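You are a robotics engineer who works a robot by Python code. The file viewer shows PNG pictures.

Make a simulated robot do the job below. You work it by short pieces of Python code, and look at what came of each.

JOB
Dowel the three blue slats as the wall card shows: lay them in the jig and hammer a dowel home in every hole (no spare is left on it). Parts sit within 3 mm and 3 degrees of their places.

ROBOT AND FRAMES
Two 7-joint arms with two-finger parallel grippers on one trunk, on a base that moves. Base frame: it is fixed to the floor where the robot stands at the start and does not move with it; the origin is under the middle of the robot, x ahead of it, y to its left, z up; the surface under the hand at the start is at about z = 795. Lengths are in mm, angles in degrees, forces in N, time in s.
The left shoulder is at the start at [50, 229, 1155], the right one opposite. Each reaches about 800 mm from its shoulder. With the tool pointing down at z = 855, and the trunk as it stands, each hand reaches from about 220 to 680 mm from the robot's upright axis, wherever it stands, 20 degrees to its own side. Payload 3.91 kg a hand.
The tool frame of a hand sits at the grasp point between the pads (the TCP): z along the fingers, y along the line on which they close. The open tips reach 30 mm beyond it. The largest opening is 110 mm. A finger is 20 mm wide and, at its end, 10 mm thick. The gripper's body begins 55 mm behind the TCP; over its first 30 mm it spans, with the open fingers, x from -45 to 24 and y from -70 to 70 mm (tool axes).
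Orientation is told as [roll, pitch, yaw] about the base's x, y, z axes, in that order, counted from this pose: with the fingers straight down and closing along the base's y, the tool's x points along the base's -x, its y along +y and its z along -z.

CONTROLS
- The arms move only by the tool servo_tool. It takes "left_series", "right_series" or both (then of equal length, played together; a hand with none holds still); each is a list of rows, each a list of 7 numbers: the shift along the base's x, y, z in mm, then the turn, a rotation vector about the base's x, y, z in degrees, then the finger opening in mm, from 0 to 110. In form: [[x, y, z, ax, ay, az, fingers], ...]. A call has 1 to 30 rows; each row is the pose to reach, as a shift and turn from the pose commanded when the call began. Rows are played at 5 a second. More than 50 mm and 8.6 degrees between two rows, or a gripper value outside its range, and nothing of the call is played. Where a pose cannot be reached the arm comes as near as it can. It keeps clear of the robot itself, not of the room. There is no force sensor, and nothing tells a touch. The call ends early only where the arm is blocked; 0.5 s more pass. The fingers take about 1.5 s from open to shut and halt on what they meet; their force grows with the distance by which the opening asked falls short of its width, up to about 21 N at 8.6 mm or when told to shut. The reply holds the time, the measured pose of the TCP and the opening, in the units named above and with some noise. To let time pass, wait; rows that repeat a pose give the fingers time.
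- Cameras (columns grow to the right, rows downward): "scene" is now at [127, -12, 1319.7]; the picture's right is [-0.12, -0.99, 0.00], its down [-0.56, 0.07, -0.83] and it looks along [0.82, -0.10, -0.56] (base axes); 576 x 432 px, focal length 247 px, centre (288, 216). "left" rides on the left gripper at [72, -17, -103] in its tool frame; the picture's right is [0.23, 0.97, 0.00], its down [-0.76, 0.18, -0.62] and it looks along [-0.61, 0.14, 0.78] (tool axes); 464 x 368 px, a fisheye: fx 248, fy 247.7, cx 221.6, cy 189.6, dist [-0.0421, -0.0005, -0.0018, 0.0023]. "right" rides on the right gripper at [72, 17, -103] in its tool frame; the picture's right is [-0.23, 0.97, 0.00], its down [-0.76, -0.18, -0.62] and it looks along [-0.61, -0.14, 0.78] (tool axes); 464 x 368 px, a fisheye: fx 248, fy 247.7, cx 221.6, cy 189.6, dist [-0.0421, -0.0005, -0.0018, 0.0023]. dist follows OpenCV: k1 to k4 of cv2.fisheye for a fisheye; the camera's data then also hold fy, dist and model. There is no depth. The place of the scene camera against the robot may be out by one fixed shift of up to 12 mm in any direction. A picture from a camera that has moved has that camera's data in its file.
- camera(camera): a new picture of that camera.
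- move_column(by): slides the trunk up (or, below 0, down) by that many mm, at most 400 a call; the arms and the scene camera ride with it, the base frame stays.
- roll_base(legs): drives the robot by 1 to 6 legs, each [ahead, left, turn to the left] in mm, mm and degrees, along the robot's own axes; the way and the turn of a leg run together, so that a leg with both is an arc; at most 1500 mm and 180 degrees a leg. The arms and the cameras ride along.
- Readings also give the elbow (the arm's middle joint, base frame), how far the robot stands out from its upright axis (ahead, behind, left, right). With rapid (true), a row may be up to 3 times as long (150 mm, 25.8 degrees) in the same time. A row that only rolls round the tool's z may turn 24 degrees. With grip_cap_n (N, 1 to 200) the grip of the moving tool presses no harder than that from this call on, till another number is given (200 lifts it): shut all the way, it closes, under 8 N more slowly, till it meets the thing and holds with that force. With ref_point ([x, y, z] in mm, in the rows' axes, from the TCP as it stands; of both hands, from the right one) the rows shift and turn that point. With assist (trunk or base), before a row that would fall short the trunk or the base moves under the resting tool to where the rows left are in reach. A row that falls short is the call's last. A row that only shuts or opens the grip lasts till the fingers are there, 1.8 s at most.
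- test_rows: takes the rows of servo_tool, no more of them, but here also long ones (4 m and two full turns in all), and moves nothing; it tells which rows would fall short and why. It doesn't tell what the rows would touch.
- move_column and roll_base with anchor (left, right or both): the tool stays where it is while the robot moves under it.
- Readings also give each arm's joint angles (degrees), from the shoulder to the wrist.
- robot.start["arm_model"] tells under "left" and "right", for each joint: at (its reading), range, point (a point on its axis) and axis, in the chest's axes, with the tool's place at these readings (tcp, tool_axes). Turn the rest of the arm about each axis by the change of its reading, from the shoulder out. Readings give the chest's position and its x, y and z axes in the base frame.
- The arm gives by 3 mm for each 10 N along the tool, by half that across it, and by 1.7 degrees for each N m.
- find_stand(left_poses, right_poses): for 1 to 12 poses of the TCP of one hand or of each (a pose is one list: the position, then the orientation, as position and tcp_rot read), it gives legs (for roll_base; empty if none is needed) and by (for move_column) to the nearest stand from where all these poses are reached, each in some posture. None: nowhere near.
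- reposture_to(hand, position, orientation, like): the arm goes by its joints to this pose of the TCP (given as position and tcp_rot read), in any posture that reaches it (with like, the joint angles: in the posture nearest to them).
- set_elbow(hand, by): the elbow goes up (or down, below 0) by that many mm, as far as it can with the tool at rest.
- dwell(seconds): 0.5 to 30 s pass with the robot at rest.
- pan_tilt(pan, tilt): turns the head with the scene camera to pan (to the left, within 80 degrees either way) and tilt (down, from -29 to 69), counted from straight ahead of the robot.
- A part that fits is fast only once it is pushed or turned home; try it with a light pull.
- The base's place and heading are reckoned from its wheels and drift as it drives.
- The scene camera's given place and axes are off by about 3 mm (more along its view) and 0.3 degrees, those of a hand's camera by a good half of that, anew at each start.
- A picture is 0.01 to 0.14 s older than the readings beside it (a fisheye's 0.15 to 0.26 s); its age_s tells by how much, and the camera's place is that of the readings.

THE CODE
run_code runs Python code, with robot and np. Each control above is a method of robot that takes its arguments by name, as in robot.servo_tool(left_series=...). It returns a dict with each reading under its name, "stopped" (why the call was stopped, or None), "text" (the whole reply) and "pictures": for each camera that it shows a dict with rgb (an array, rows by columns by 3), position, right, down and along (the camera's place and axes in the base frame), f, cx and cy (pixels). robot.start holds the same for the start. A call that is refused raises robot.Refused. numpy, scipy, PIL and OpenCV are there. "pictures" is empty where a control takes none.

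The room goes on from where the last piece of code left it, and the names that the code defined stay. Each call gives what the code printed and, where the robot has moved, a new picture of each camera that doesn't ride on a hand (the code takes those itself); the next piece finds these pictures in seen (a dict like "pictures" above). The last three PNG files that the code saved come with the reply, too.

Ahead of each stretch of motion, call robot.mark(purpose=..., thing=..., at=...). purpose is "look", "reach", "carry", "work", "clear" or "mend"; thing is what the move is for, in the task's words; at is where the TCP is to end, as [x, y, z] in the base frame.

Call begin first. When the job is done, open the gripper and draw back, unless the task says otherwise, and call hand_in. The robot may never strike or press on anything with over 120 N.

Request:
begin()

```text
The code runs in /workdir/runs/start0.
time_s: 0.0
left_position: [351.2, 35.7, 1209.6]
left_tcp_rot: [-0.1, -0.1, 0.0]
left_width: 110.0
left_joint angles: [111.9, 18.1, -68.9, 97.4, -63.8, 113.1, -91.4]
left_elbow: [329.1, 309.2, 1272.2]
right_position: [363.5, -311.7, 1181.6]
right_tcp_rot: [0.1, 0.0, 0.0]
right_width: 110.0
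right_joint angles: [-10.4, 129.5, 29.9, 107.9, -48.4, 91.0, -147.4]
right_elbow: [102.7, -463.3, 1352.5]
trunk travel left (down, up): [-375.0, 128.0]
robot x, y, heading: [-0.2, 1.1, -0.1]
stands out: [412.0, 295.0, 371.0, 537.0]
chest position: [0.4, -0.1, 1154.4]
chest axes: [[1.0, 0.0, 0.0], [0.0, 1.0, 0.0], [0.0, 0.0, 1.0]]
head pan, tilt: [-7.0, 34.1]
at 0 s; pictures: scene
```

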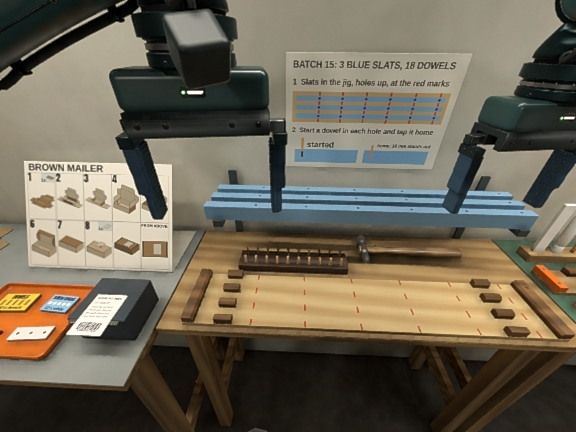

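```python
from PIL import Image
import cv2, json
print(robot.start.keys())
print(robot.start['text'])
print(json.dumps(robot.start['arm_model'],default=str)[:3000])
def save(p,name,scale=2,crop=None):
    im=p['rgb']
    if crop: im=im[crop[1]:crop[3],crop[0]:crop[2]]
    im=cv2.resize(np.ascontiguousarray(im),None,fx=scale,fy=scale,interpolation=cv2.INTER_CUBIC)
    Image.fromarray(im).save(name)
s=robot.camera(camera='scene')['pictures']['scene']
print({k:v for k,v in s.items() if k!='rgb'})
save(s,'a.png',3)
l=robot.camera(camera='left')['pictures']['left'];r=robot.camera(camera='right')['pictures']['right']
print({k:v for k,v in l.items() if k!='rgb'})
save(l,'l.png',2);save(r,'r.png',2)
```

```text
dict_keys(['stopped', 'text', 'time_s', 'left_position', 'left_tcp_rot', 'left_width', 'left_joint angles', 'left_elbow', 'right_position', 'right_tcp_rot', 'right_width', 'right_joint angles', 'right_elbow', 'trunk travel left (down, up)', 'robot x, y, heading', 'stands out', 'chest position', 'chest axes', 'head pan, tilt', 'pictures', 'arm_model'])
time_s: 0.0
left_position: [351.2, 35.7, 1209.6]
left_tcp_rot: [-0.1, -0.1, 0.0]
left_width: 110.0
left_joint angles: [111.9, 18.1, -68.9, 97.4, -63.8, 113.1, -91.4]
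left_elbow: [329.1, 309.2, 1272.2]
right_position: [363.5, -311.7, 1181.6]
right_tcp_rot: [0.1, 0.0, 0.0]
right_width: 110.0
right_joint angles: [-10.4, 129.5, 29.9, 107.9, -48.4, 91.0, -147.4]
right_elbow: [102.7, -463.3, 1352.5]
trunk travel left (down, up): [-375.0, 128.0]
robot x, y, heading: [-0.2, 1.1, -0.1]
stands out: [412.0, 295.0, 371.0, 537.0]
chest position: [0.4, -0.1, 1154.4]
chest axes: [[1.0, 0.0, 0.0], [0.0, 1.0, 0.0], [0.0, 0.0, 1.0]]
head pan, tilt: [-7.0, 34.1]
{"left": {"at": [111.86, 18.12, -68.92, 97.35, -63.76, 113.11, -91.35], "range": [[-66.0, 170.0], [-23.0, 147.0], [-147.0, 147.0], [2.0, 144.0], [-164.0, 164.0], [-115.0, 115.0], [-172.0, 172.0]], "point": [[50.0, 164.6, 0.0], [50.0, 229.0, 0.0], [132.0, 257.9, 32.9], [326.2, 307.7, 118.5], [346.0, 223.3, 164.4], [350.4, 35.8, 244.6], [350.5, 35.8, 189.6]], "axis": [[0.0, -1.0, 0.0], [-0.3723, 0.0, 0.9281], [-0.8821, -0.311, -0.3539], [0.4512, -0.3418, -0.8243], [-0.0214, 0.9193, -0.3929], [0.9997, 0.0237, 0.0011], [-0.0011, 0.0005, 1.0]], "slides": [false, false, false, false, false, false, false], "tcp": [350.6, 35.7, 54.6], "tool_axes": [[-1.0, -0.0002, -0.0011], [-0.0002, 1.0, -0.0005], [0.0011, -0.0005, -1.0]]}, "right": {"at": [-10.41, 129.48, 29.9, 107.94, -48.42, 91.04, -147.4], "range": [[-66.0, 170.0], [-23.0, 147.0], [-147.0, 147.0], [2.0, 144.0], [-164.0, 164.0], [-115.0, 115.0], [-172.0, 172.0]], "point": [[50.0, -164.6, 0.0], [50.0, -229.0, 0.0], [60.7, -300.8, 58.2], [104.1, -461.9, 198.3], [192.7, -422.9, 213.3], [364.5, -312.9, 217.1], [364.5, -312.9, 162.1]], "axis": [[0.0, -1.0, 0.0], [-0.9835, 0.0, 0.1807], [0.1149, -0.7718, 0.6254], [-0.3694, 0.5512, 0.7481], [0.8419, 0.5393, 0.0184], [-0.5394, 0.8421, 0.0003], [0.0, 0.0004, -1.0]], "slides": [false, false, false, false, false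, false, false], "tcp": [364.5, -312.8, 27.1], "tool_axes": [[-1.0, -0.0007, 0.0], [-0.0007, 1.0, 0.0004], [0.0, 0.0004, -1.0]]}}
{'position': array([ 127. ,  -12. , 1319.7]), 'right': array([-0.1227, -0.9924,  0.    ]), 'down': array([-0.5568,  0.0688, -0.8278]), 'along': array([ 0.8216, -0.1015, -0.561 ]), 'f': 247.3, 'cx': 288.0, 'cy': 216.0, 'age_s': 0.039}
{'position': array([ 277.4,   19.9, 1310.9]), 'right': array([-0.2254,  0.9743, -0.0022]), 'down': array([0.7612, 0.1775, 0.6237]), 'along': array([ 0.6081,  0.1389, -0.7816]), 'f': 248.0, 'cx': 221.6, 'cy': 189.6, 'fy': 247.7, 'dist': array([-0.0421, -0.0005, -0.0018,  0.0023]), 'model': 'fisheye', 'age_s': 0.205}
at 0 s; pictures: a.png, l.png, r.png
```

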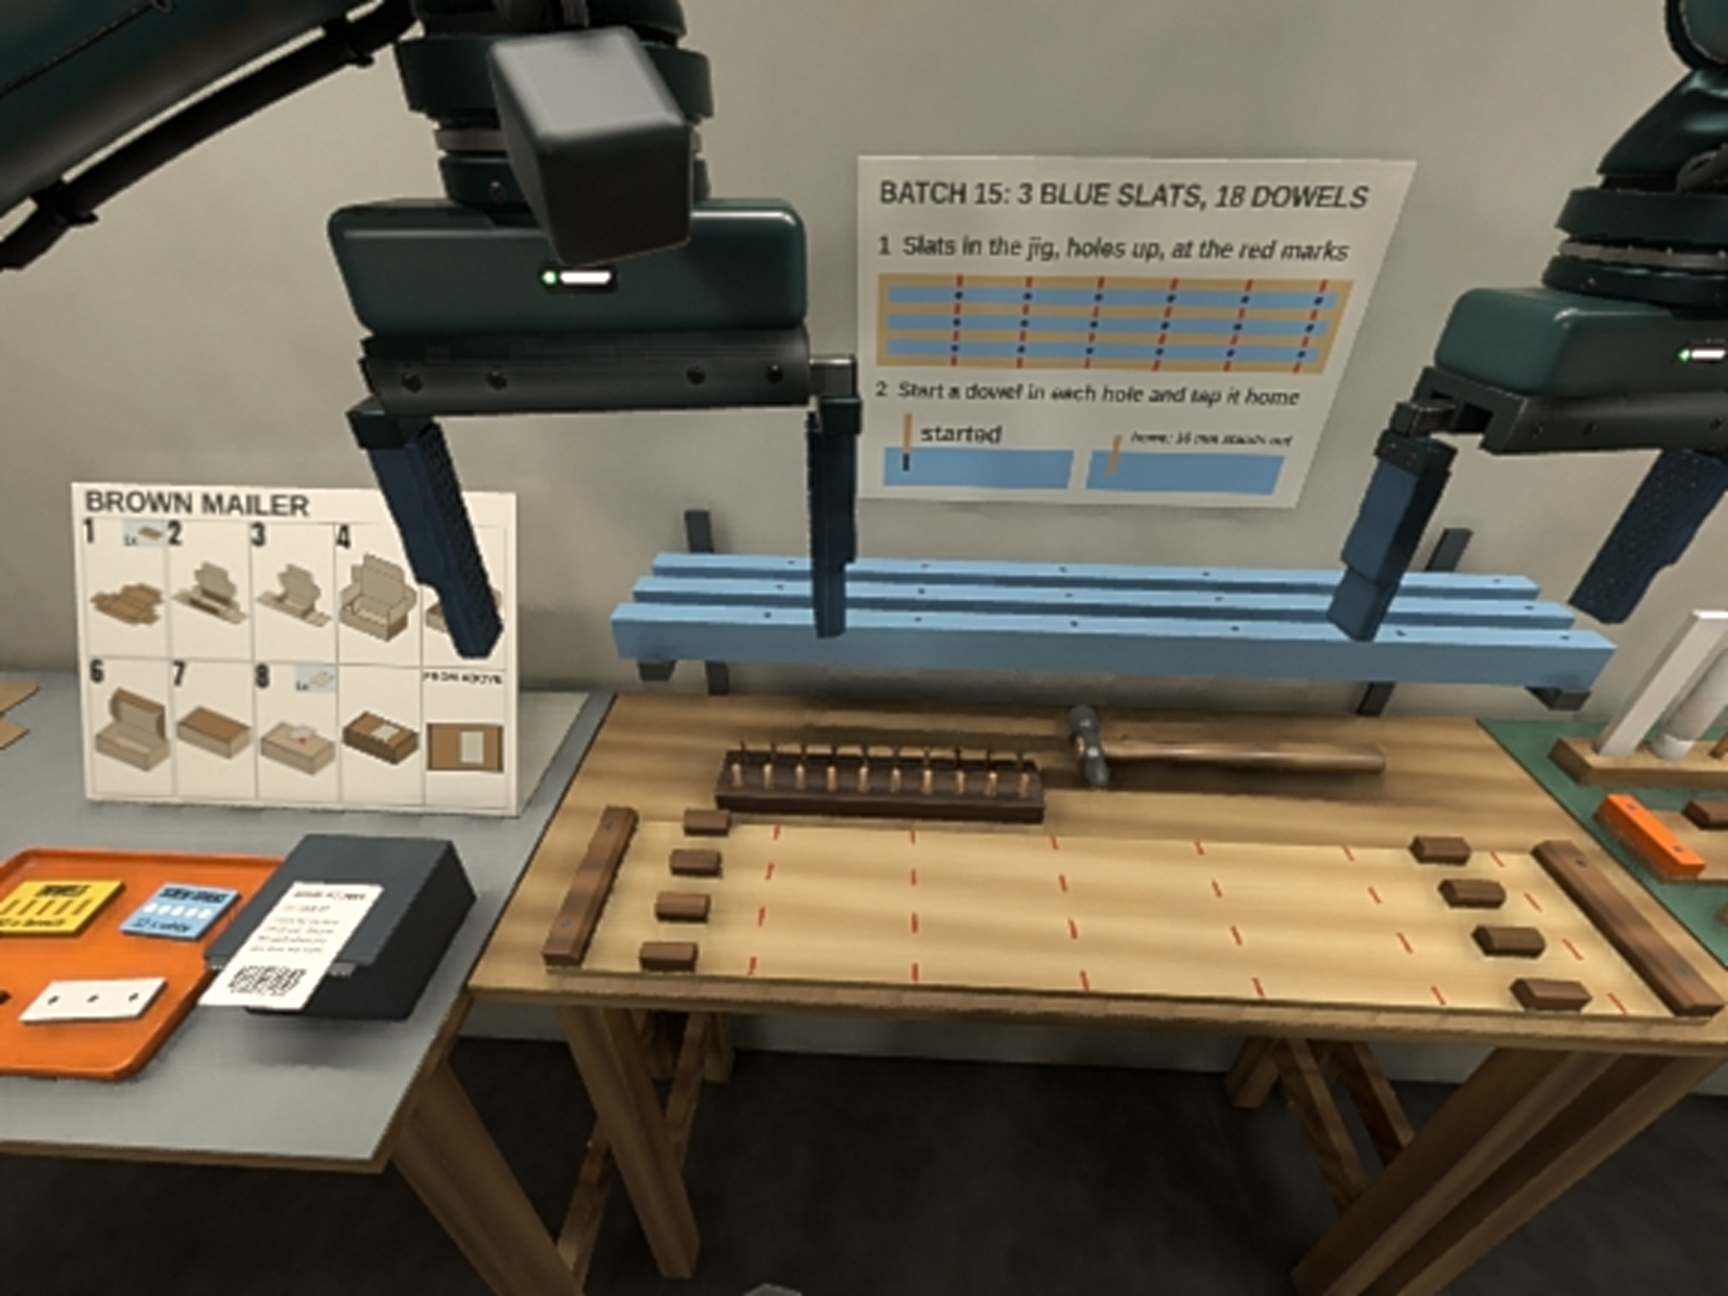

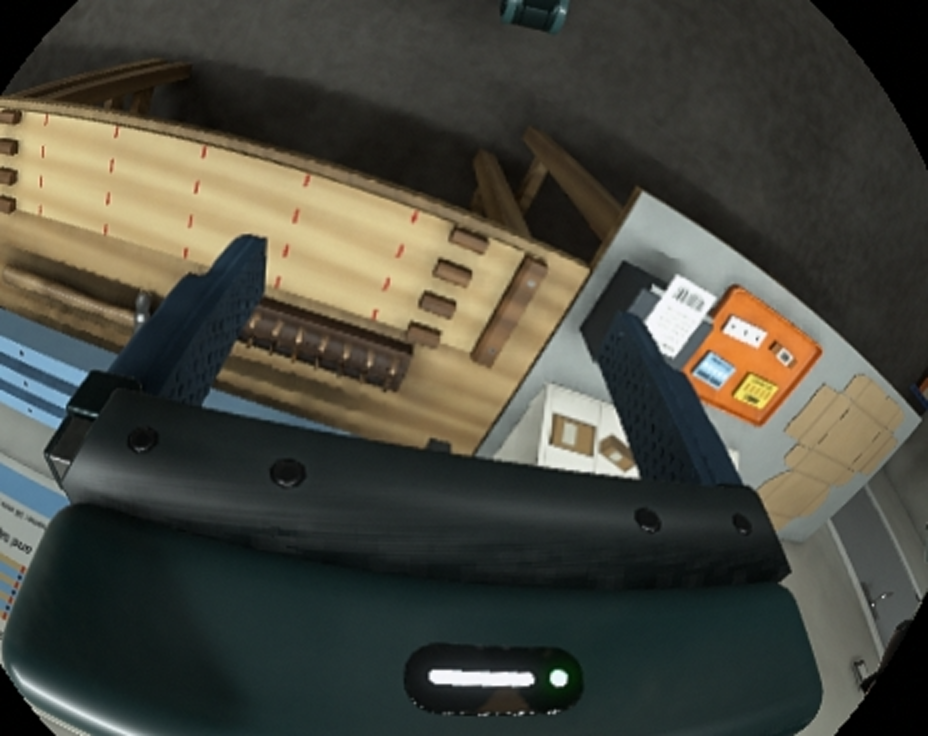

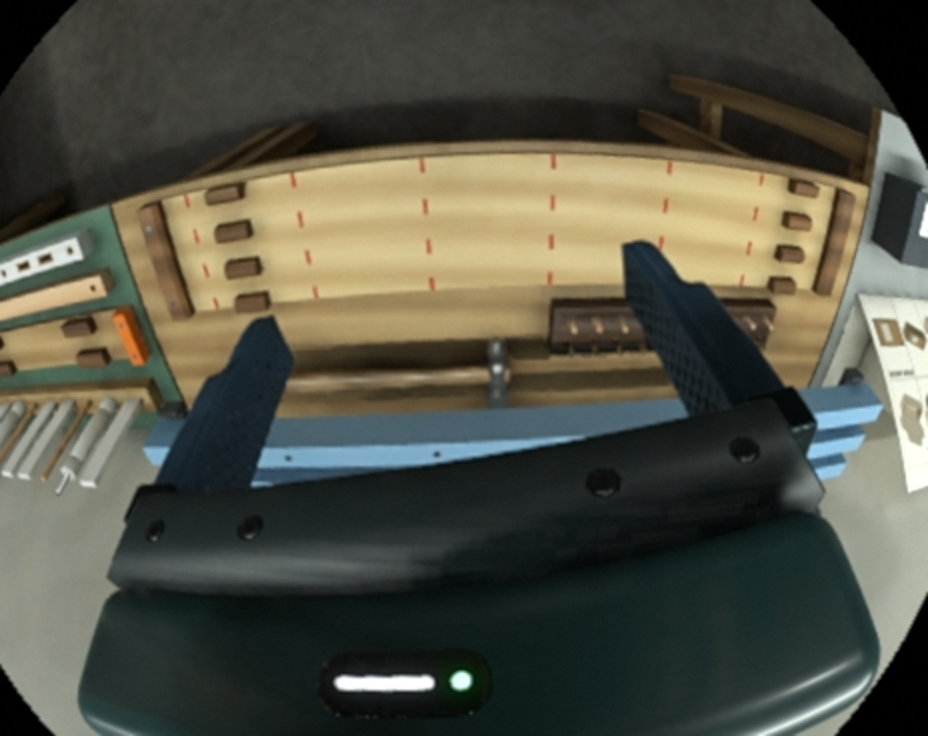

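```python
def cam(name,n=1):
    ps=[robot.camera(camera=name)['pictures'][name] for i in range(n)]
    p=dict(ps[-1]); p['rgb']=np.clip(np.mean([q['rgb'].astype(float) for q in ps],0)+.5,0,255).astype(np.uint8)
    for k in ['position','right','down','along']: p[k]=np.mean([q[k] for q in ps],0)
    return p
S0=cam('scene',6);L0=cam('left',4);R0=cam('right',4)
save(S0,'a.png',7,(280,45,480,175))
save(S0,'b.png',4,(190,160,576,260))
save(S0,'c.png',8,(220,225,400,290))
print(robot.dwell.__doc__)
```

```text
None
at 0 s; pictures: a.png, b.png, c.png
```

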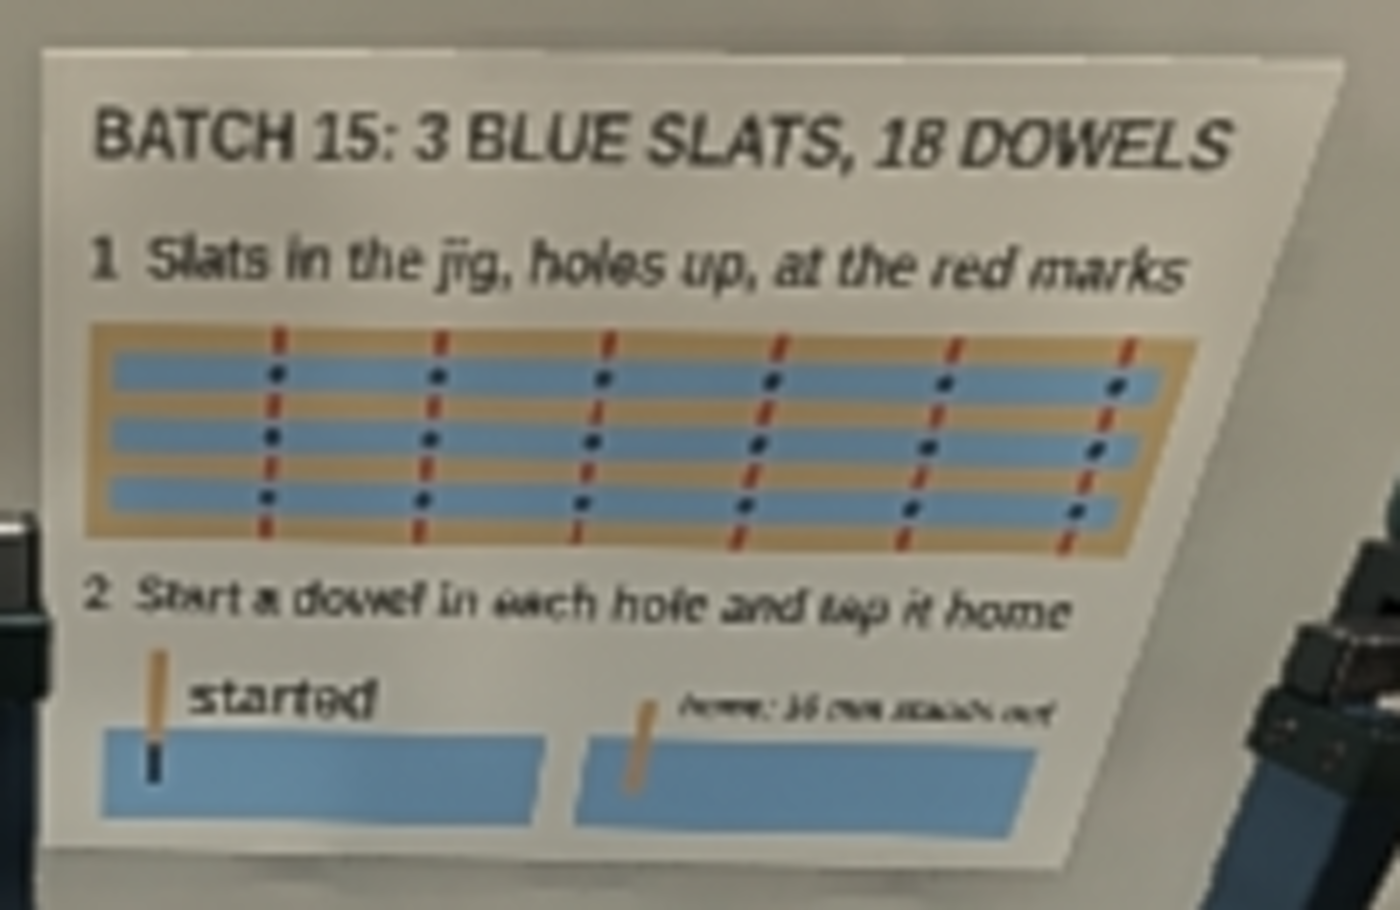

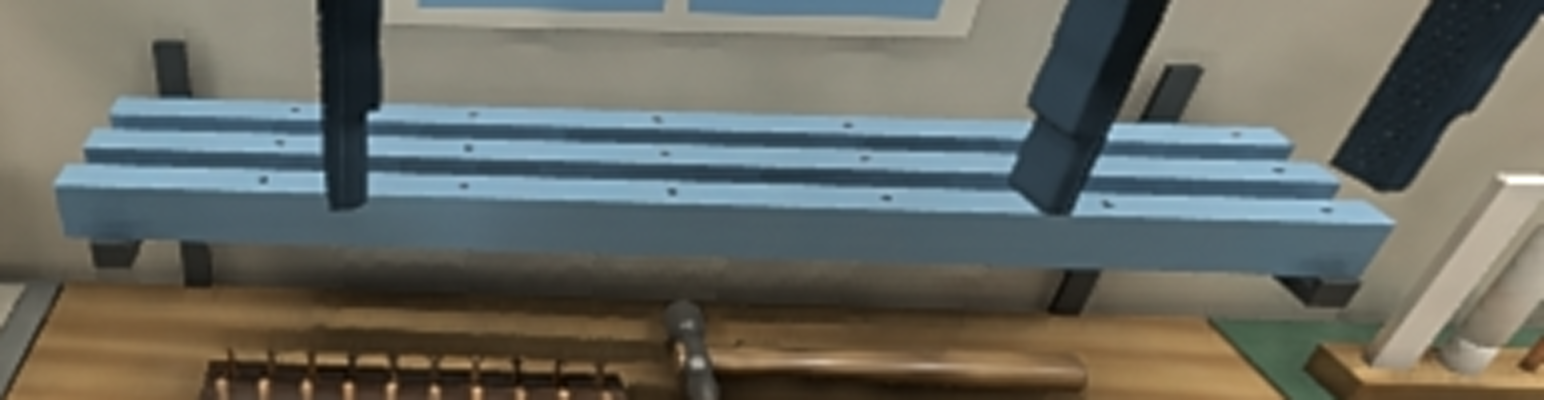

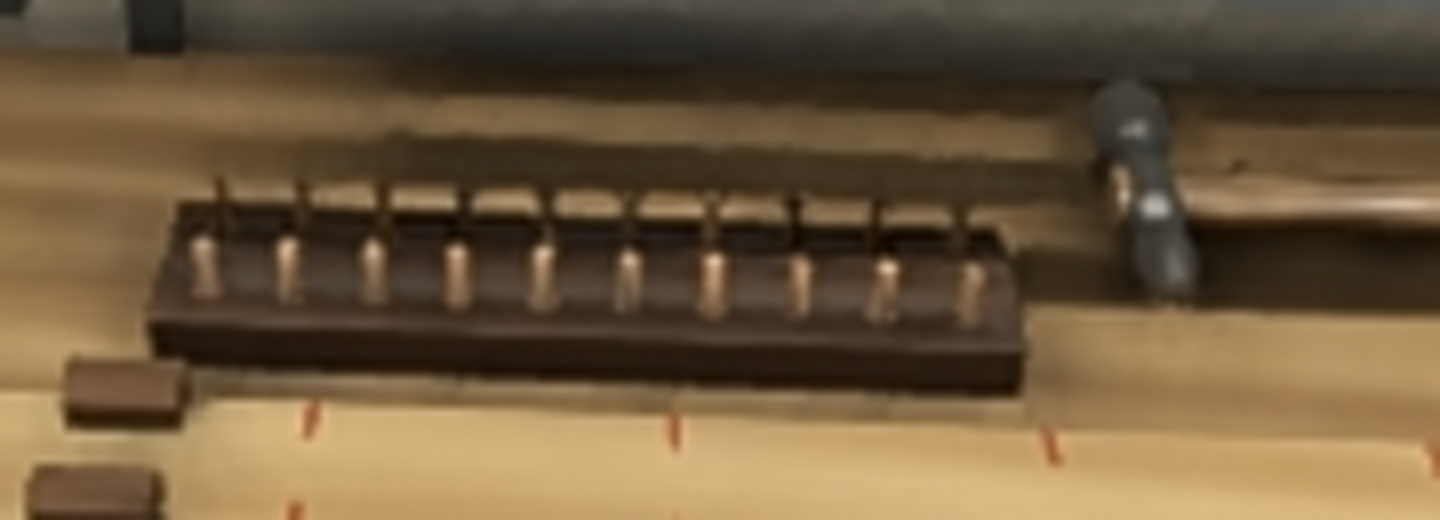

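```python
from scipy.spatial.transform import Rotation as Rot
from scipy.optimize import least_squares
np.set_printoptions(precision=1,suppress=True,linewidth=160)
def Rc(p):
    M=np.array([p['right'],p['down'],p['along']]).T
    u,_,vt=np.linalg.svd(M); return u@vt
def ray(p,u,v):
    if p.get('model')=='fisheye':
        K=np.array([[p['f'],0,p['cx']],[0,p['fy'],p['cy']],[0,0,1.]])
        x=(u-p['cx'])/p['f'];y=(v-p['cy'])/p['fy'];rd=np.hypot(x,y);k=p['dist'];th=rd
        for i in range(20): th=rd/(1+k[0]*th**2+k[1]*th**4+k[2]*th**6+k[3]*th**8)
        d=np.array([np.sin(th)*x/max(rd,1e-9),np.sin(th)*y/max(rd,1e-9),np.cos(th)])
    else:
        d=np.array([(u-p['cx'])/p['f'],(v-p['cy'])/p['f'],1.])
    d=Rc(p)@d; return d/np.linalg.norm(d)
def proj(p,P):
    P=np.asarray(P,float); c=(P-p['position'])@Rc(p)
    if p.get('model')=='fisheye':
        r=np.hypot(c[...,0],c[...,1]);th=np.arctan2(r,c[...,2]);k=p['dist']
        td=th*(1+k[0]*th**2+k[1]*th**4+k[2]*th**6+k[3]*th**8)
        return np.stack([p['cx']+p['f']*td*c[...,0]/np.maximum(r,1e-9),p['cy']+p['fy']*td*c[...,1]/np.maximum(r,1e-9)],-1)
    return np.stack([p['cx']+p['f']*c[...,0]/c[...,2],p['cy']+p['f']*c[...,1]/c[...,2]],-1)
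def atz(p,u,v,z):
    d=ray(p,u,v); return p['position']+d*(z-p['position'][2])/d[2]
def tri(*obs):
    A=np.zeros((3,3));b=np.zeros(3)
    for p,u,v in obs:
        d=ray(p,u,v);M=np.eye(3)-np.outer(d,d);A+=M;b+=M@p['position']
    X=np.linalg.solve(A,b)
    return X,[round(float(np.linalg.norm(np.cross(X-p['position'],ray(p,u,v)))),1) for p,u,v in obs]
def ortho(p,z,xr,yr,s=1.5,grid=50,name=None):
    xs=np.arange(xr[1],xr[0],-1/s);ys=np.arange(yr[1],yr[0],-1/s)
    Y,X=np.meshgrid(ys,xs);uv=proj(p,np.stack([X,Y,np.full_like(X,z)],-1)).astype(np.float32)
    im=cv2.remap(p['rgb'],uv[...,0],uv[...,1],cv2.INTER_CUBIC)
    if grid:
        for x in range(int(np.ceil(xr[0]/grid))*grid,int(xr[1])+1,grid):
            r=int(round((xr[1]-x)*s)); cv2.line(im,(0,r),(12,r),(255,255,0),1); cv2.putText(im,str(x),(14,r+4),0,.4,(255,255,0),1)
            for y in range(int(np.ceil(yr[0]/grid))*grid,int(yr[1])+1,grid):
                c=int(round((yr[1]-y)*s)); cv2.drawMarker(im,(c,r),(0,255,0),0,5,1)
        for y in range(int(np.ceil(yr[0]/grid))*grid,int(yr[1])+1,grid):
            c=int(round((yr[1]-y)*s)); cv2.line(im,(c,0),(c,12),(255,255,0),1); cv2.putText(im,str(y),(c-12,24),0,.4,(255,255,0),1)
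    if name: Image.fromarray(im).save(name)
    return im
def reds(p):
    im=p['rgb'].astype(float); m=(im[...,0]-im[...,1])/(im[...,0]+20)
    mask=(m>0.25)&(im[...,0]>110)&((im[...,1]-im[...,2])/(im[...,0]+20)<0.30)
    n,lab,st,ce=cv2.connectedComponentsWithStats(mask.astype(np.uint8))
    out=[]
    for i in range(1,n):
        if st[i,4]<40:
            mm=cv2.dilate((lab==i).astype(np.uint8),np.ones((3,3)))>0
            w=np.clip(m-0.13,0,None)*mm; yy,xx=np.mgrid[:m.shape[0],:m.shape[1]]
            out.append(((w*xx).sum()/w.sum(),(w*yy).sum()/w.sum()))
    return out
for p in (S0,L0,R0):
    print('--')
    for u,v in reds(p):
        X=atz(p,u,v,795)
        if 300<X[0]<700 and -800<X[1]<200: print(round(u,1),round(v,1),X)
ims=[ortho(p,795,(330,800),(-850,200),1.3) for p in (S0,L0,R0)]
Image.fromarray(np.vstack(ims)).save('a.png')
```

```text
--
258.5 276.5 [608.1  11.1 795. ]
205.8 279.1 [616.2 155.1 795. ]
303.7 278.2 [ 586.7 -112.6  795. ]
201.5 278.9 [618.6 167.  795. ]
350.9 280.4 [ 563.1 -239.   795. ]
399.2 282.1 [ 541.1 -367.   795. ]
515.1 281.1 [ 505.8 -682.   795. ]
449.0 284.3 [ 517.5 -496.1  795. ]
488.3 282.1 [ 511.7 -607.   795. ]
498.1 285.4 [ 498.1 -624.   795. ]
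256.1 289.7 [563.3  18.4 795. ]
528.0 288.0 [ 480.5 -695.3  795. ]
304.1 292.1 [ 540.1 -105.2  795. ]
199.9 293.9 [567.5 162.7 795. ]
353.9 294.2 [ 517.8 -231.6  795. ]
405.2 296.2 [ 495.7 -359.5  795. ]
457.6 297.8 [ 474.6 -489.2  795. ]
534.0 296.0 [ 455.9 -687.2  795. ]
510.3 299.9 [ 452.6 -616.7  795. ]
253.4 304.6 [518.2  25.8 795. ]
304.5 307.5 [494.4 -98.  795. ]
357.3 309.8 [ 472.4 -224.1  795. ]
545.5 308.0 [ 420.9 -681.8  795. ]
193.5 309.0 [523.4 170.6 795. ]
411.7 311.4 [ 452.  -352.6  795. ]
543.3 311.4 [ 413.1 -667.3  795. ]
549.2 309.1 [ 417.  -687.8  795. ]
467.7 313.6 [ 430.  -482.2  795. ]
523.4 315.7 [ 408.6 -609.2  795. ]
250.2 321.6 [472.7  33.6 795. ]
304.5 323.9 [451.6 -90.4 795. ]
361.2 327.2 [ 427.8 -216.8  795. ]
559.8 329.2 [ 368.1 -660.1  795. ]
419.0 328.6 [ 408.4 -345.4  795. ]
478.7 330.9 [ 386.8 -475.2  795. ]
538.5 333.7 [ 364.5 -602.1  795. ]
557.9 331.1 [ 364.7 -651.2  795. ]
573.8 335.0 [ 352.4 -676.7  795. ]
--
22.9 58.7 [ 374.2 -484.6  795. ]
57.8 65.6 [ 398.9 -353.3  795. ]
101.6 75.3 [ 420.6 -223.4  795. ]
21.0 75.6 [ 422.3 -493.6  795. ]
55.4 82.4 [ 443.3 -361.   795. ]
153.1 89.4 [441.6 -95.4 795. ]
20.0 90.4 [ 466.4 -501.2  795. ]
97.9 93.0 [ 465.3 -231.2  795. ]
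53.6 99.0 [ 489.1 -368.8  795. ]
147.5 107.4 [ 486.6 -103.2  795. ]
206.9 108.1 [464.   28.9 795. ]
94.9 109.9 [ 509.7 -238.6  795. ]
52.3 114.4 [ 533.8 -376.9  795. ]
142.5 125.0 [ 532.8 -111.4  795. ]
199.6 125.3 [508.8  21.2 795. ]
92.4 126.0 [ 554.6 -246.5  795. ]
138.4 140.9 [ 577.2 -119.   795. ]
192.9 141.8 [554.2  13.6 795. ]
186.8 157.1 [599.2   5.9 795. ]
--
276.3 80.3 [ 425.2 -215.1  795. ]
210.6 82.7 [ 404.2 -345.5  795. ]
334.4 82.9 [445.9 -86.7 795. ]
146.2 90.1 [ 382.1 -477.9  795. ]
380.4 88.9 [467.3  39.1 795. ]
93.2 100.5 [ 360.4 -607.7  795. ]
275.9 100.5 [ 469.3 -222.6  795. ]
212.2 102.7 [ 447.4 -353.   795. ]
332.4 102.1 [490.5 -94.3 795. ]
377.4 106.2 [511.6  31.1 795. ]
149.7 109.3 [ 425.9 -485.5  795. ]
97.9 118.9 [ 406.7 -615.7  795. ]
275.3 120.3 [ 514.6 -230.4  795. ]
330.1 120.9 [ 536.  -101.8  795. ]
213.8 122.8 [ 492.9 -360.8  795. ]
374.0 123.7 [558.   23.3 795. ]
153.6 128.1 [ 470.9 -492.8  795. ]
102.6 135.1 [ 449.1 -623.   795. ]
274.5 138.8 [ 559.3 -237.9  795. ]
215.4 141.0 [ 536.9 -368.2  795. ]
157.3 146.0 [ 516.  -500.5  795. ]
107.6 151.1 [ 493.2 -630.2  795. ]
61.8 155.6 [ 462.  -778.5  795. ]
at 0 s; pictures: a.png
```

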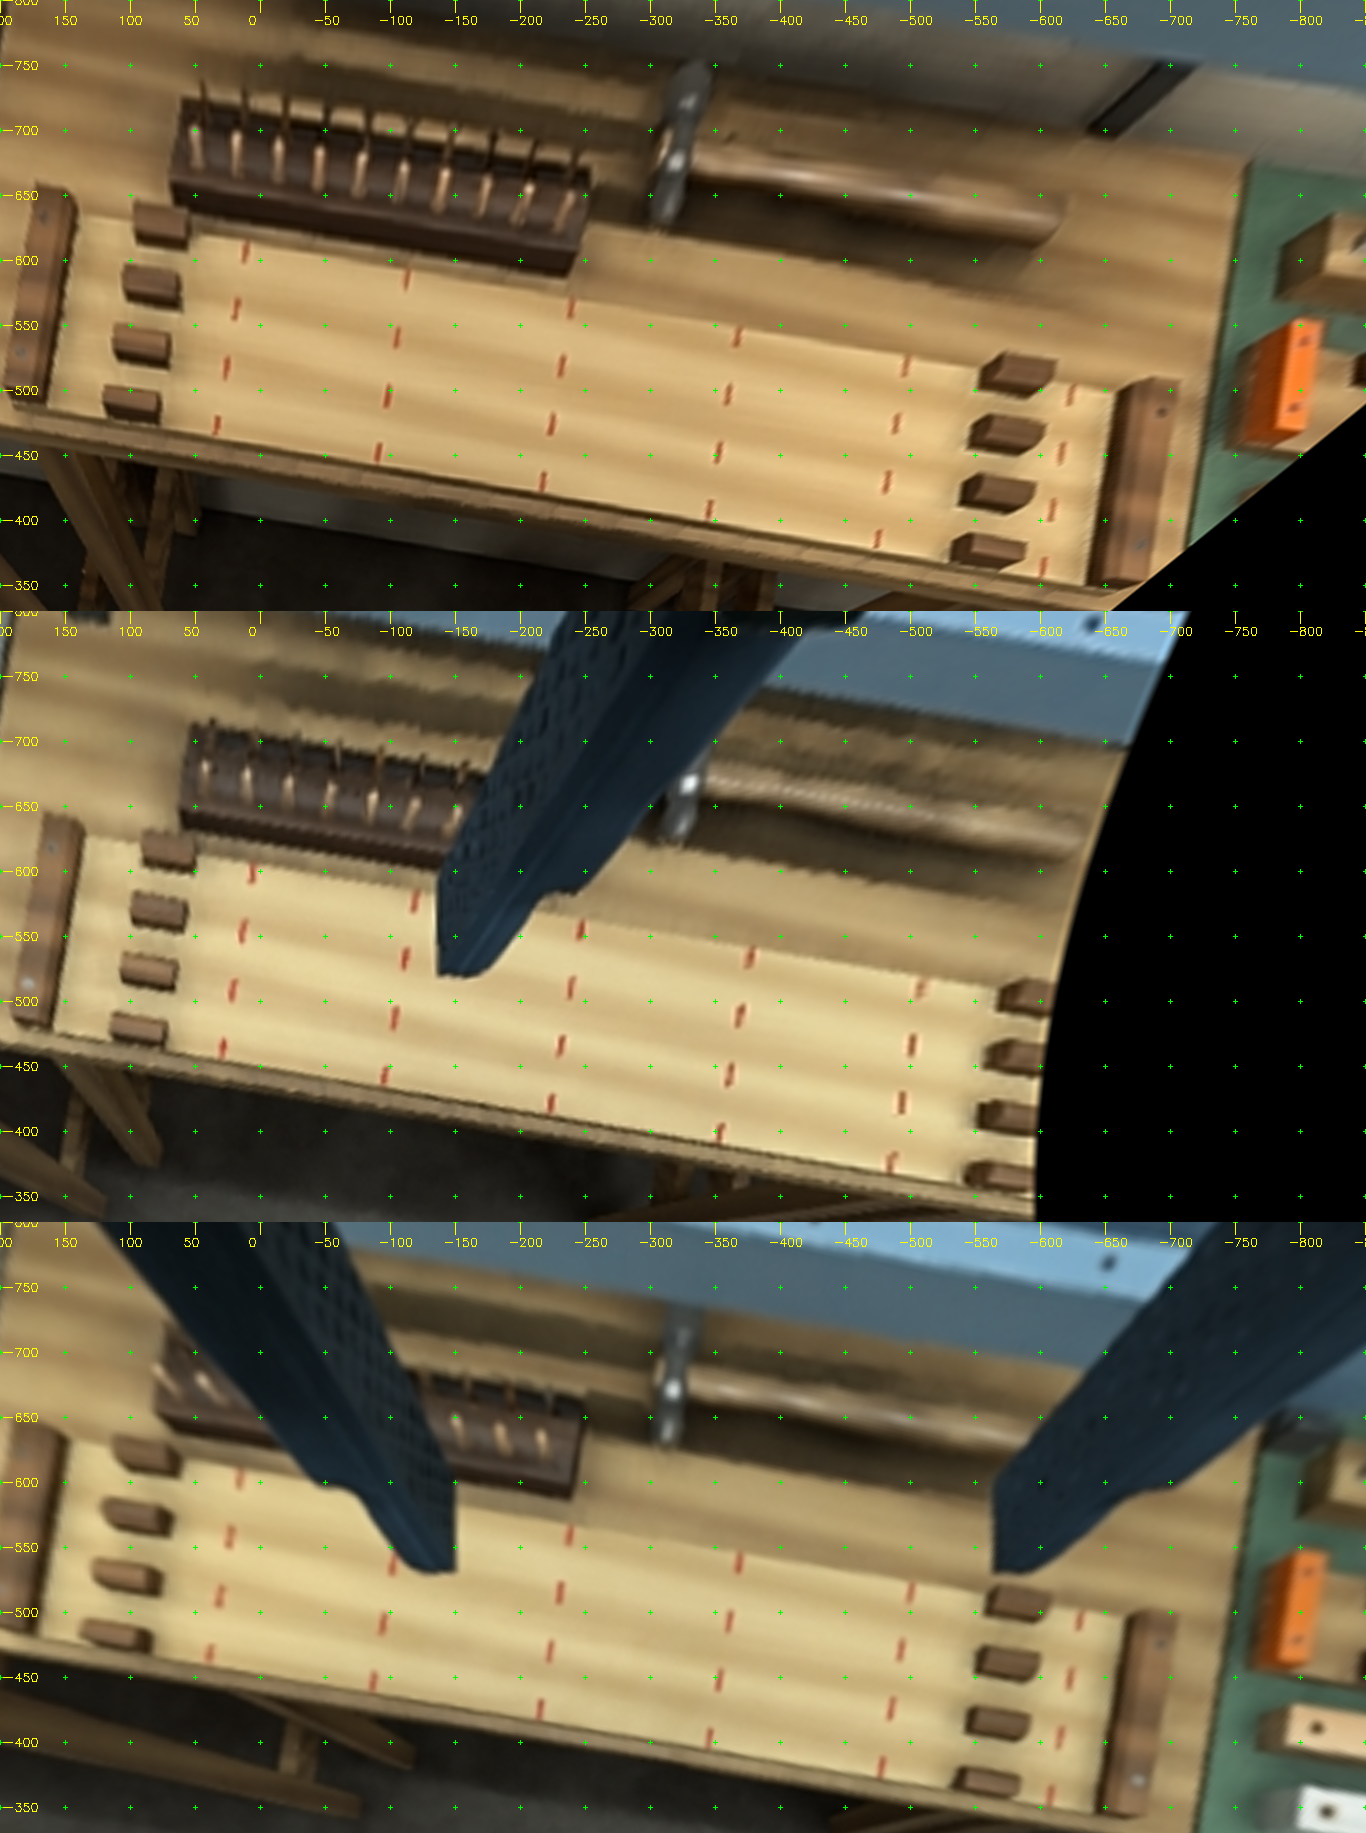

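```python
# correspondences of marks: (col 0..5 from left, row 0..3 from front)
def markobs(p,guess,z):
    out={}
    for u,v in reds(p):
        X=atz(p,u,v,z)
        for k,g in guess.items():
            if np.linalg.norm(X[:2]-g)<16: out[k]=(u,v)
    return out
a=np.radians(-9.5);W=np.array([np.cos(a),np.sin(a)]);U=np.array([-np.sin(a),np.cos(a)])
guess={(c,r):np.array([468,34])-U*129.3*c+W*45.7*r for c in range(6) for r in range(4)}
ob=[markobs(p,guess,795) for p in (S0,L0,R0)]
print([len(o) for o in ob])
def adj(p,dt,dr):
    q=dict(p);R=Rot.from_rotvec(np.radians(dr)).as_matrix()@Rc(p)
    q['position']=p['position']+dt;q['right'],q['down'],q['along']=R.T;return q
def model(x,k):
    a=np.radians(x[3]);W=np.array([np.cos(a),np.sin(a),0]);U=np.array([-np.sin(a),np.cos(a),0])
    return x[:3]-U*([0,*x[5:10]][k[0]])+W*x[4]*k[1]
def res(x):
    r=[]
    for i,(p,o) in enumerate(zip((S0,L0,R0),ob)):
        e=x[10+6*i:16+6*i];q=adj(p,e[:3],e[3:])
        for k,uv in o.items(): r+=list((proj(q,model(x,k))-uv)/0.3)
        r+=list(e[:3]/(7 if i==0 else 1.5))+list(e[3:]/(0.35 if i==0 else 0.3))
    return np.array(r)
x0=np.r_[468,34,795,-9.5,45.7,129*np.arange(1,6),np.zeros(18)]
f=least_squares(res,x0,loss='soft_l1');np.set_printoptions(precision=2)
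print(f.x[:10]);print(f.x[10:].reshape(3,6));print(np.std(f.fun))
S0c,L0c,R0c=[adj(p,f.x[10+6*i:13+6*i],f.x[13+6*i:16+6*i]) for i,p in enumerate((S0,L0,R0))]
def px(X,Y,sc,x0=0,y0=0): return ((X+.5)/sc-.5+x0,(Y+.5)/sc-.5+y0)
print(tri((S0c,*px(1326,210,4,190,160)),(R0c,*px(288,458,2))))
print(tri((S0c,*px(1107,204,4,190,160)),(R0c,*px(437,454,2))))
for z in (930,950,970):
    P=np.array([atz(S0c,*px(X,Y,4,190,160),z) for X,Y in [(263,180),(464,186),(672,191),(886,198),(1107,204),(1326,210)]]);print(z,np.linalg.norm(np.diff(P,axis=0),axis=1))
save(R0,'a.png',5,(60,150,300,260));save(R0,'b.png',6,(260,130,464,260));save(L0,'c.png',6,(0,120,220,240))
```

```text
[24, 19, 22]
[461.39  29.21 805.03  -9.37  44.57 123.95 251.24 380.48 511.9  641.35]
[[-4.77  1.96  3.49 -0.56  0.14 -0.06]
 [ 1.18 -0.14 -0.12 -0.04  0.01  0.31]
 [-0.86  0.05 -0.03 -0.19  0.07  0.  ]]
0.7631796983140277
(array([ 413.7 , -406.31, 1129.1 ]), [22.8, 22.8])
(array([ 438.68, -341.95, 1118.37]), [20.0, 20.0])
930 [151.91 155.74 157.99 161.82 158.66]
950 [144.18 147.82 149.96 153.59 150.59]
970 [136.46 139.9  141.92 145.36 142.52]
at 0 s; pictures: a.png, b.png, c.png
```

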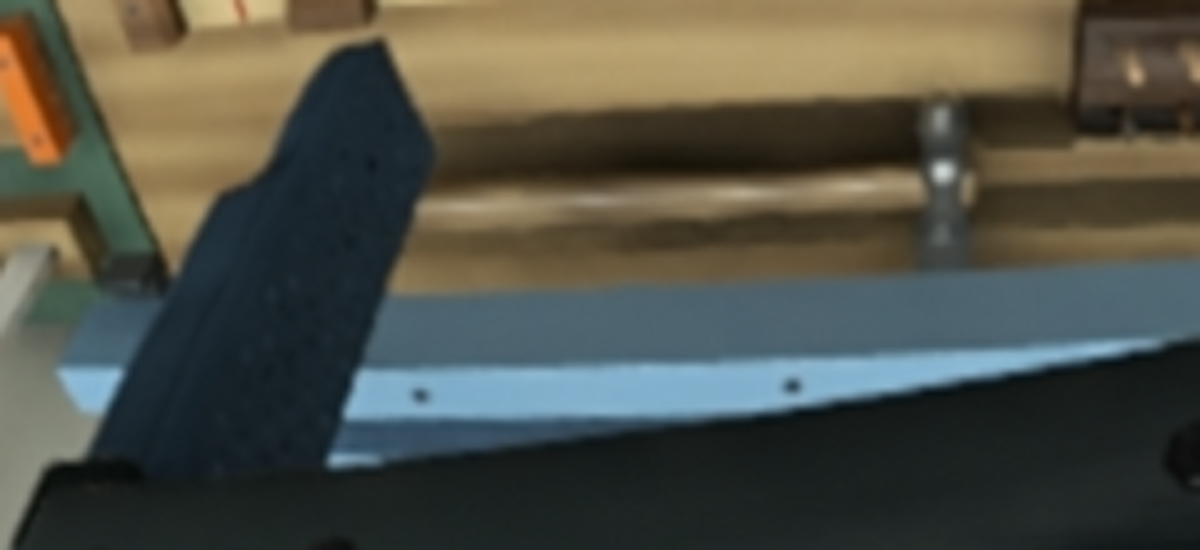

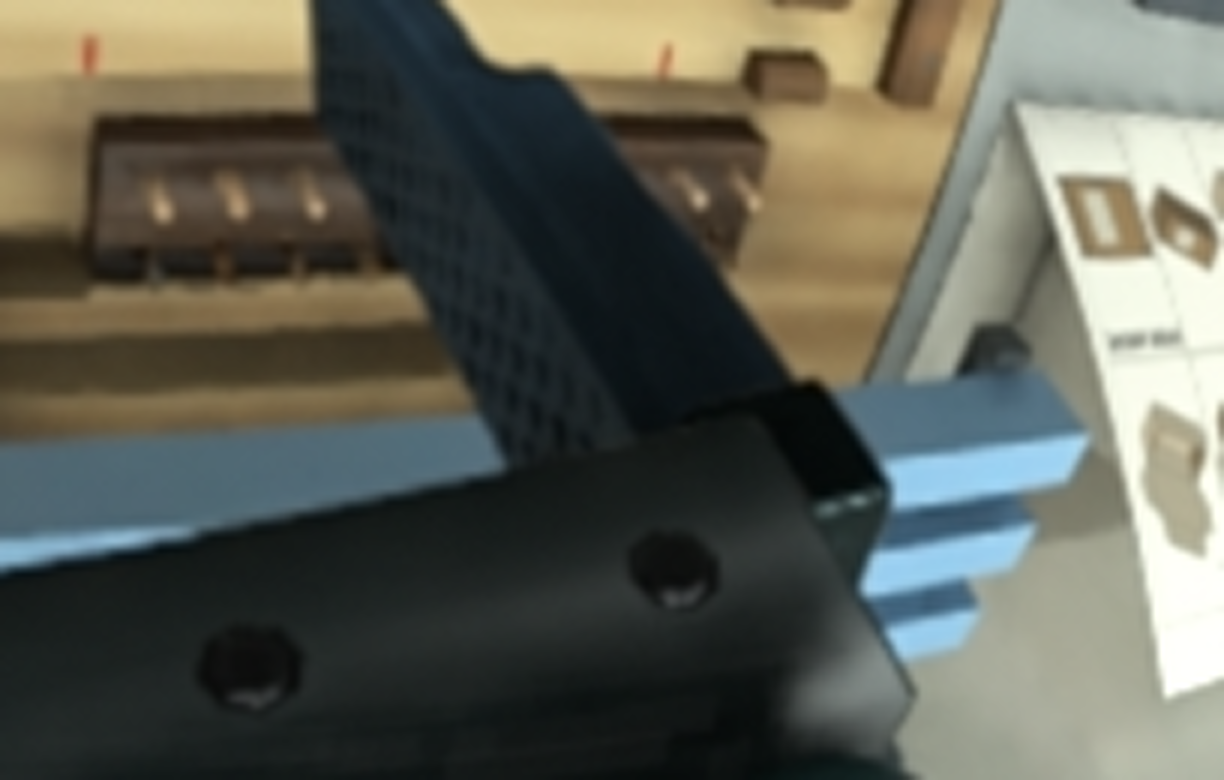

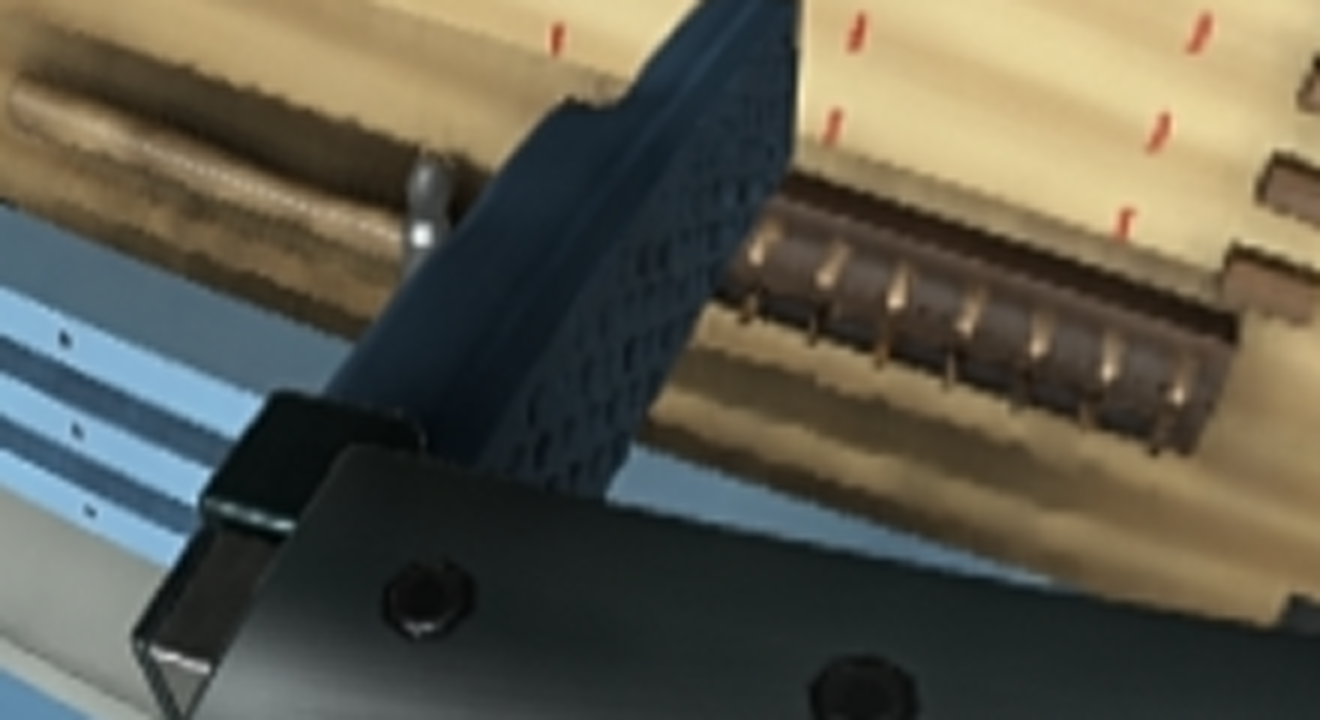

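```python
J0=f.x[:3].copy();ang0=f.x[3];cols=np.r_[0,f.x[5:10]]
a=np.radians(ang0);W3=np.array([np.cos(a),np.sin(a),0]);U3=np.array([-np.sin(a),np.cos(a),0])
def B(P): # bench coords: w from front mark row, u from leftmost mark, z
    d=np.asarray(P)-J0; return np.array([d@W3,d@U3,P[2]])
def T(name,*o):
    X,e=tri(*o);print(name,X,B(X),e);return X
sb=lambda X,Y:(S0c,*px(X,Y,4,190,160)); sc_=lambda X,Y:(S0c,*px(X,Y,8,220,225))
ra=lambda X,Y:(R0c,*px(X,Y,5,60,150)); rb=lambda X,Y:(R0c,*px(X,Y,6,260,130)); lc=lambda X,Y:(L0c,*px(X,Y,6,0,120))
T('h5',sb(1107,204),ra(420,396));T('h4',sb(886,198),ra(793,386));T('h4',sb(886,198),ra(793,386),lc(65,340))
T('s2h4',sb(865,158),lc(77,430));T('s3h4',sb(848,125),lc(90,512))
T('s1 R front top',sb(1394,223),ra(58,368));T('s1 L front top',sb(54,183),rb(1088,433));T('s1 L front bot',sb(62,235),rb(1040,372));T('s1 L back top',sb(65,165),rb(1070,482))
T('s2 L front top',sb(84,148),rb(1036,527));T('s3 L front top',sb(110,114),rb(978,607));
T('dowel front 1 top',sc_(203,243),lc(1180,395),rb(752,202));T('dowel front 10 top',sc_(974,268),rb(163,213));T('dowel 3',sc_(374,247),lc(1040,348))
T('rack FR top',sc_(1026,350),rb(97,142));T('rack FR bot',sc_(1020,395),rb(100,118));T('rack FL top',sc_(150,322),lc(1237,345));
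T('ham hl',sc_(1155,205),ra(943,172),lc(423,235));T('ham near',sc_(1170,295),ra(942,100),lc(430,155))
T('handle end',sb(1085,375),lc(12,100))
for z in [1000]:
    for row in ([(263,180),(464,186),(672,191),(886,198),(1107,204),(1326,210)],[(280,143),(468,148),(665,153),(865,158),(1278,170)],[(295,110),(473,114),(657,119),(848,125),(1236,134)]):
        print(np.array([B(atz(S0c,*px(X,Y,4,190,160),z)) for X,Y in row]))
```

```text
h5 [ 567.49 -504.06 1001.71] [ 191.47 -508.89 1001.71] [0.3, 0.3]
h4 [ 588.01 -373.03 1002.07] [ 190.39 -376.28 1002.07] [0.3, 0.3]
h4 [ 587.71 -372.93 1002.41] [ 190.07 -376.22 1002.41] [0.4, 0.2, 0.2]
s2h4 [ 631.34 -382.68 1004.14] [ 234.71 -378.75 1004.14] [0.0, 0.0]
s3h4 [ 681.44 -398.92 1000.76] [ 286.78 -386.61 1000.76] [0.5, 0.5]
s1 R front top [ 527.22 -656.73 1003.31] [ 176.57 -666.09 1003.31] [0.1, 0.1]
s1 L front top [ 659.22  129.32 1001.84] [ 178.9   130.96 1001.84] [0.3, 0.3]
s1 L front bot [662.24 132.06 961.56] [181.43 134.16 961.56] [0.0, 0.0]
s1 L back top [ 680.5   125.91 1003.73] [ 200.45  131.06 1003.73] [1.4, 1.4]
s2 L front top [ 704.88  117.73 1001.73] [ 225.84  126.97 1001.73] [1.4, 1.4]
s3 L front top [753.09 106.48 999.42] [275.24 123.71 999.42] [0.2, 0.2]
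dowel front 1 top [648.9   42.44 837.41] [182.86  43.57 837.41] [0.6, 0.9, 0.3]
dowel front 10 top [ 603.21 -224.79  840.06] [ 181.26 -227.53  840.06] [0.5, 0.5]
dowel 3 [632.14 -16.54 845.11] [175.91 -17.36 845.11] [1.1, 1.1]
rack FR top [ 585.73 -242.38  814.12] [ 166.88 -247.74  814.12] [1.7, 1.7]
rack FR bot [ 581.58 -239.53  799.65] [ 162.32 -245.6   799.65] [0.8, 0.8]
rack FL top [631.66  61.99 818.77] [162.66  60.05 818.77] [0.2, 0.2]
ham hl [ 659.44 -318.13  809.3 ] [ 251.93 -310.49  809.3 ] [0.5, 0.5, 0.2]
ham near [ 621.   -311.88  801.75] [ 212.98 -310.57  801.75] [1.7, 1.2, 1.5]
handle end [ 630.97 -631.4   791.78] [ 274.82 -624.21  791.78] [1.5, 1.5]
[[ 192.99    4.67 1000.  ]
 [ 192.86 -120.2  1000.  ]
 [ 194.14 -248.2  1000.  ]
 [ 193.3  -378.07 1000.  ]
 [ 193.85 -511.08 1000.  ]
 [ 194.33 -641.49 1000.  ]]
[[ 239.96    0.39 1000.  ]
 [ 240.39 -123.75 1000.  ]
 [ 241.14 -252.67 1000.  ]
 [ 242.   -382.44 1000.  ]
 [ 241.57 -645.4  1000.  ]]
[[ 287.14   -3.8  1000.  ]
 [ 288.45 -128.33 1000.  ]
 [ 288.49 -255.97 1000.  ]
 [ 287.35 -386.73 1000.  ]
 [ 289.72 -650.21 1000.  ]]
at 0 s; pictures: none, as the robot has not moved
```

```python
s3=lambda X,Y:px(X,Y,3)
for n,(X,Y),z in [('bench back L',(615,692),795),('bench back R',(1478,718),795),('bench back L',(615,692),790),('front L',(472,985),795)]:
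    print(n,B(atz(S0c,*s3(X,Y),z)))
def atw(p,u,v,w):
    d=ray(p,u,v);t=(w-(p['position']-J0)@W3)/(d@W3);return p['position']+t*d
for w in (330,350,370):
    print(w,[B(atw(S0c,*s3(X,Y),w)) for X,Y in [(858,157),(1416,162),(1295,507),(860,498),(685,512),(710,512),(1447,530),(1470,530)]])
save(S0,'a.png',10,(170,160,270,330));save(S0,'b.png',9,(440,165,576,350));save(L0,'c.png',6,(0,180,120,330))
```

```text
bench back L [344.14 217.78 795.  ]
bench back R [ 347.6 -765.   795. ]
bench back L [350.51 220.73 790.  ]
front L [-18.97 210.32 795.  ]
330 [array([ 330.  ,  -62.81, 1315.67]), array([ 330.  , -467.58, 1316.87]), array([ 330.  , -469.66, 1049.44]), array([ 330.  ,  -65.95, 1047.61]), array([ 330.  ,  102.74, 1028.81]), array([ 330.  ,   78.42, 1029.47]), array([ 330.  , -616.2 , 1030.36]), array([ 330.  , -637.02, 1030.95])]
350 [array([ 350.  ,  -61.86, 1315.44]), array([ 350.  , -478.93, 1316.67]), array([ 350.  , -481.07, 1041.12]), array([ 350.  ,  -65.1 , 1039.23]), array([ 350.  ,  108.71, 1019.87]), array([ 350.  ,   83.66, 1020.55]), array([ 350.  , -632.07, 1021.46]), array([ 350.  , -653.52, 1022.07])]
370 [array([ 370.  ,  -60.92, 1315.21]), array([ 370.  , -490.29, 1316.48]), array([ 370.  , -492.49, 1032.8 ]), array([ 370.  ,  -64.25, 1030.86]), array([ 370.  ,  114.69, 1010.92]), array([ 370.  ,   88.89, 1011.63]), array([ 370.  , -647.94, 1012.56]), array([ 370.  , -670.02, 1013.19])]
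at 0 s; pictures: a.png, b.png, c.png
```

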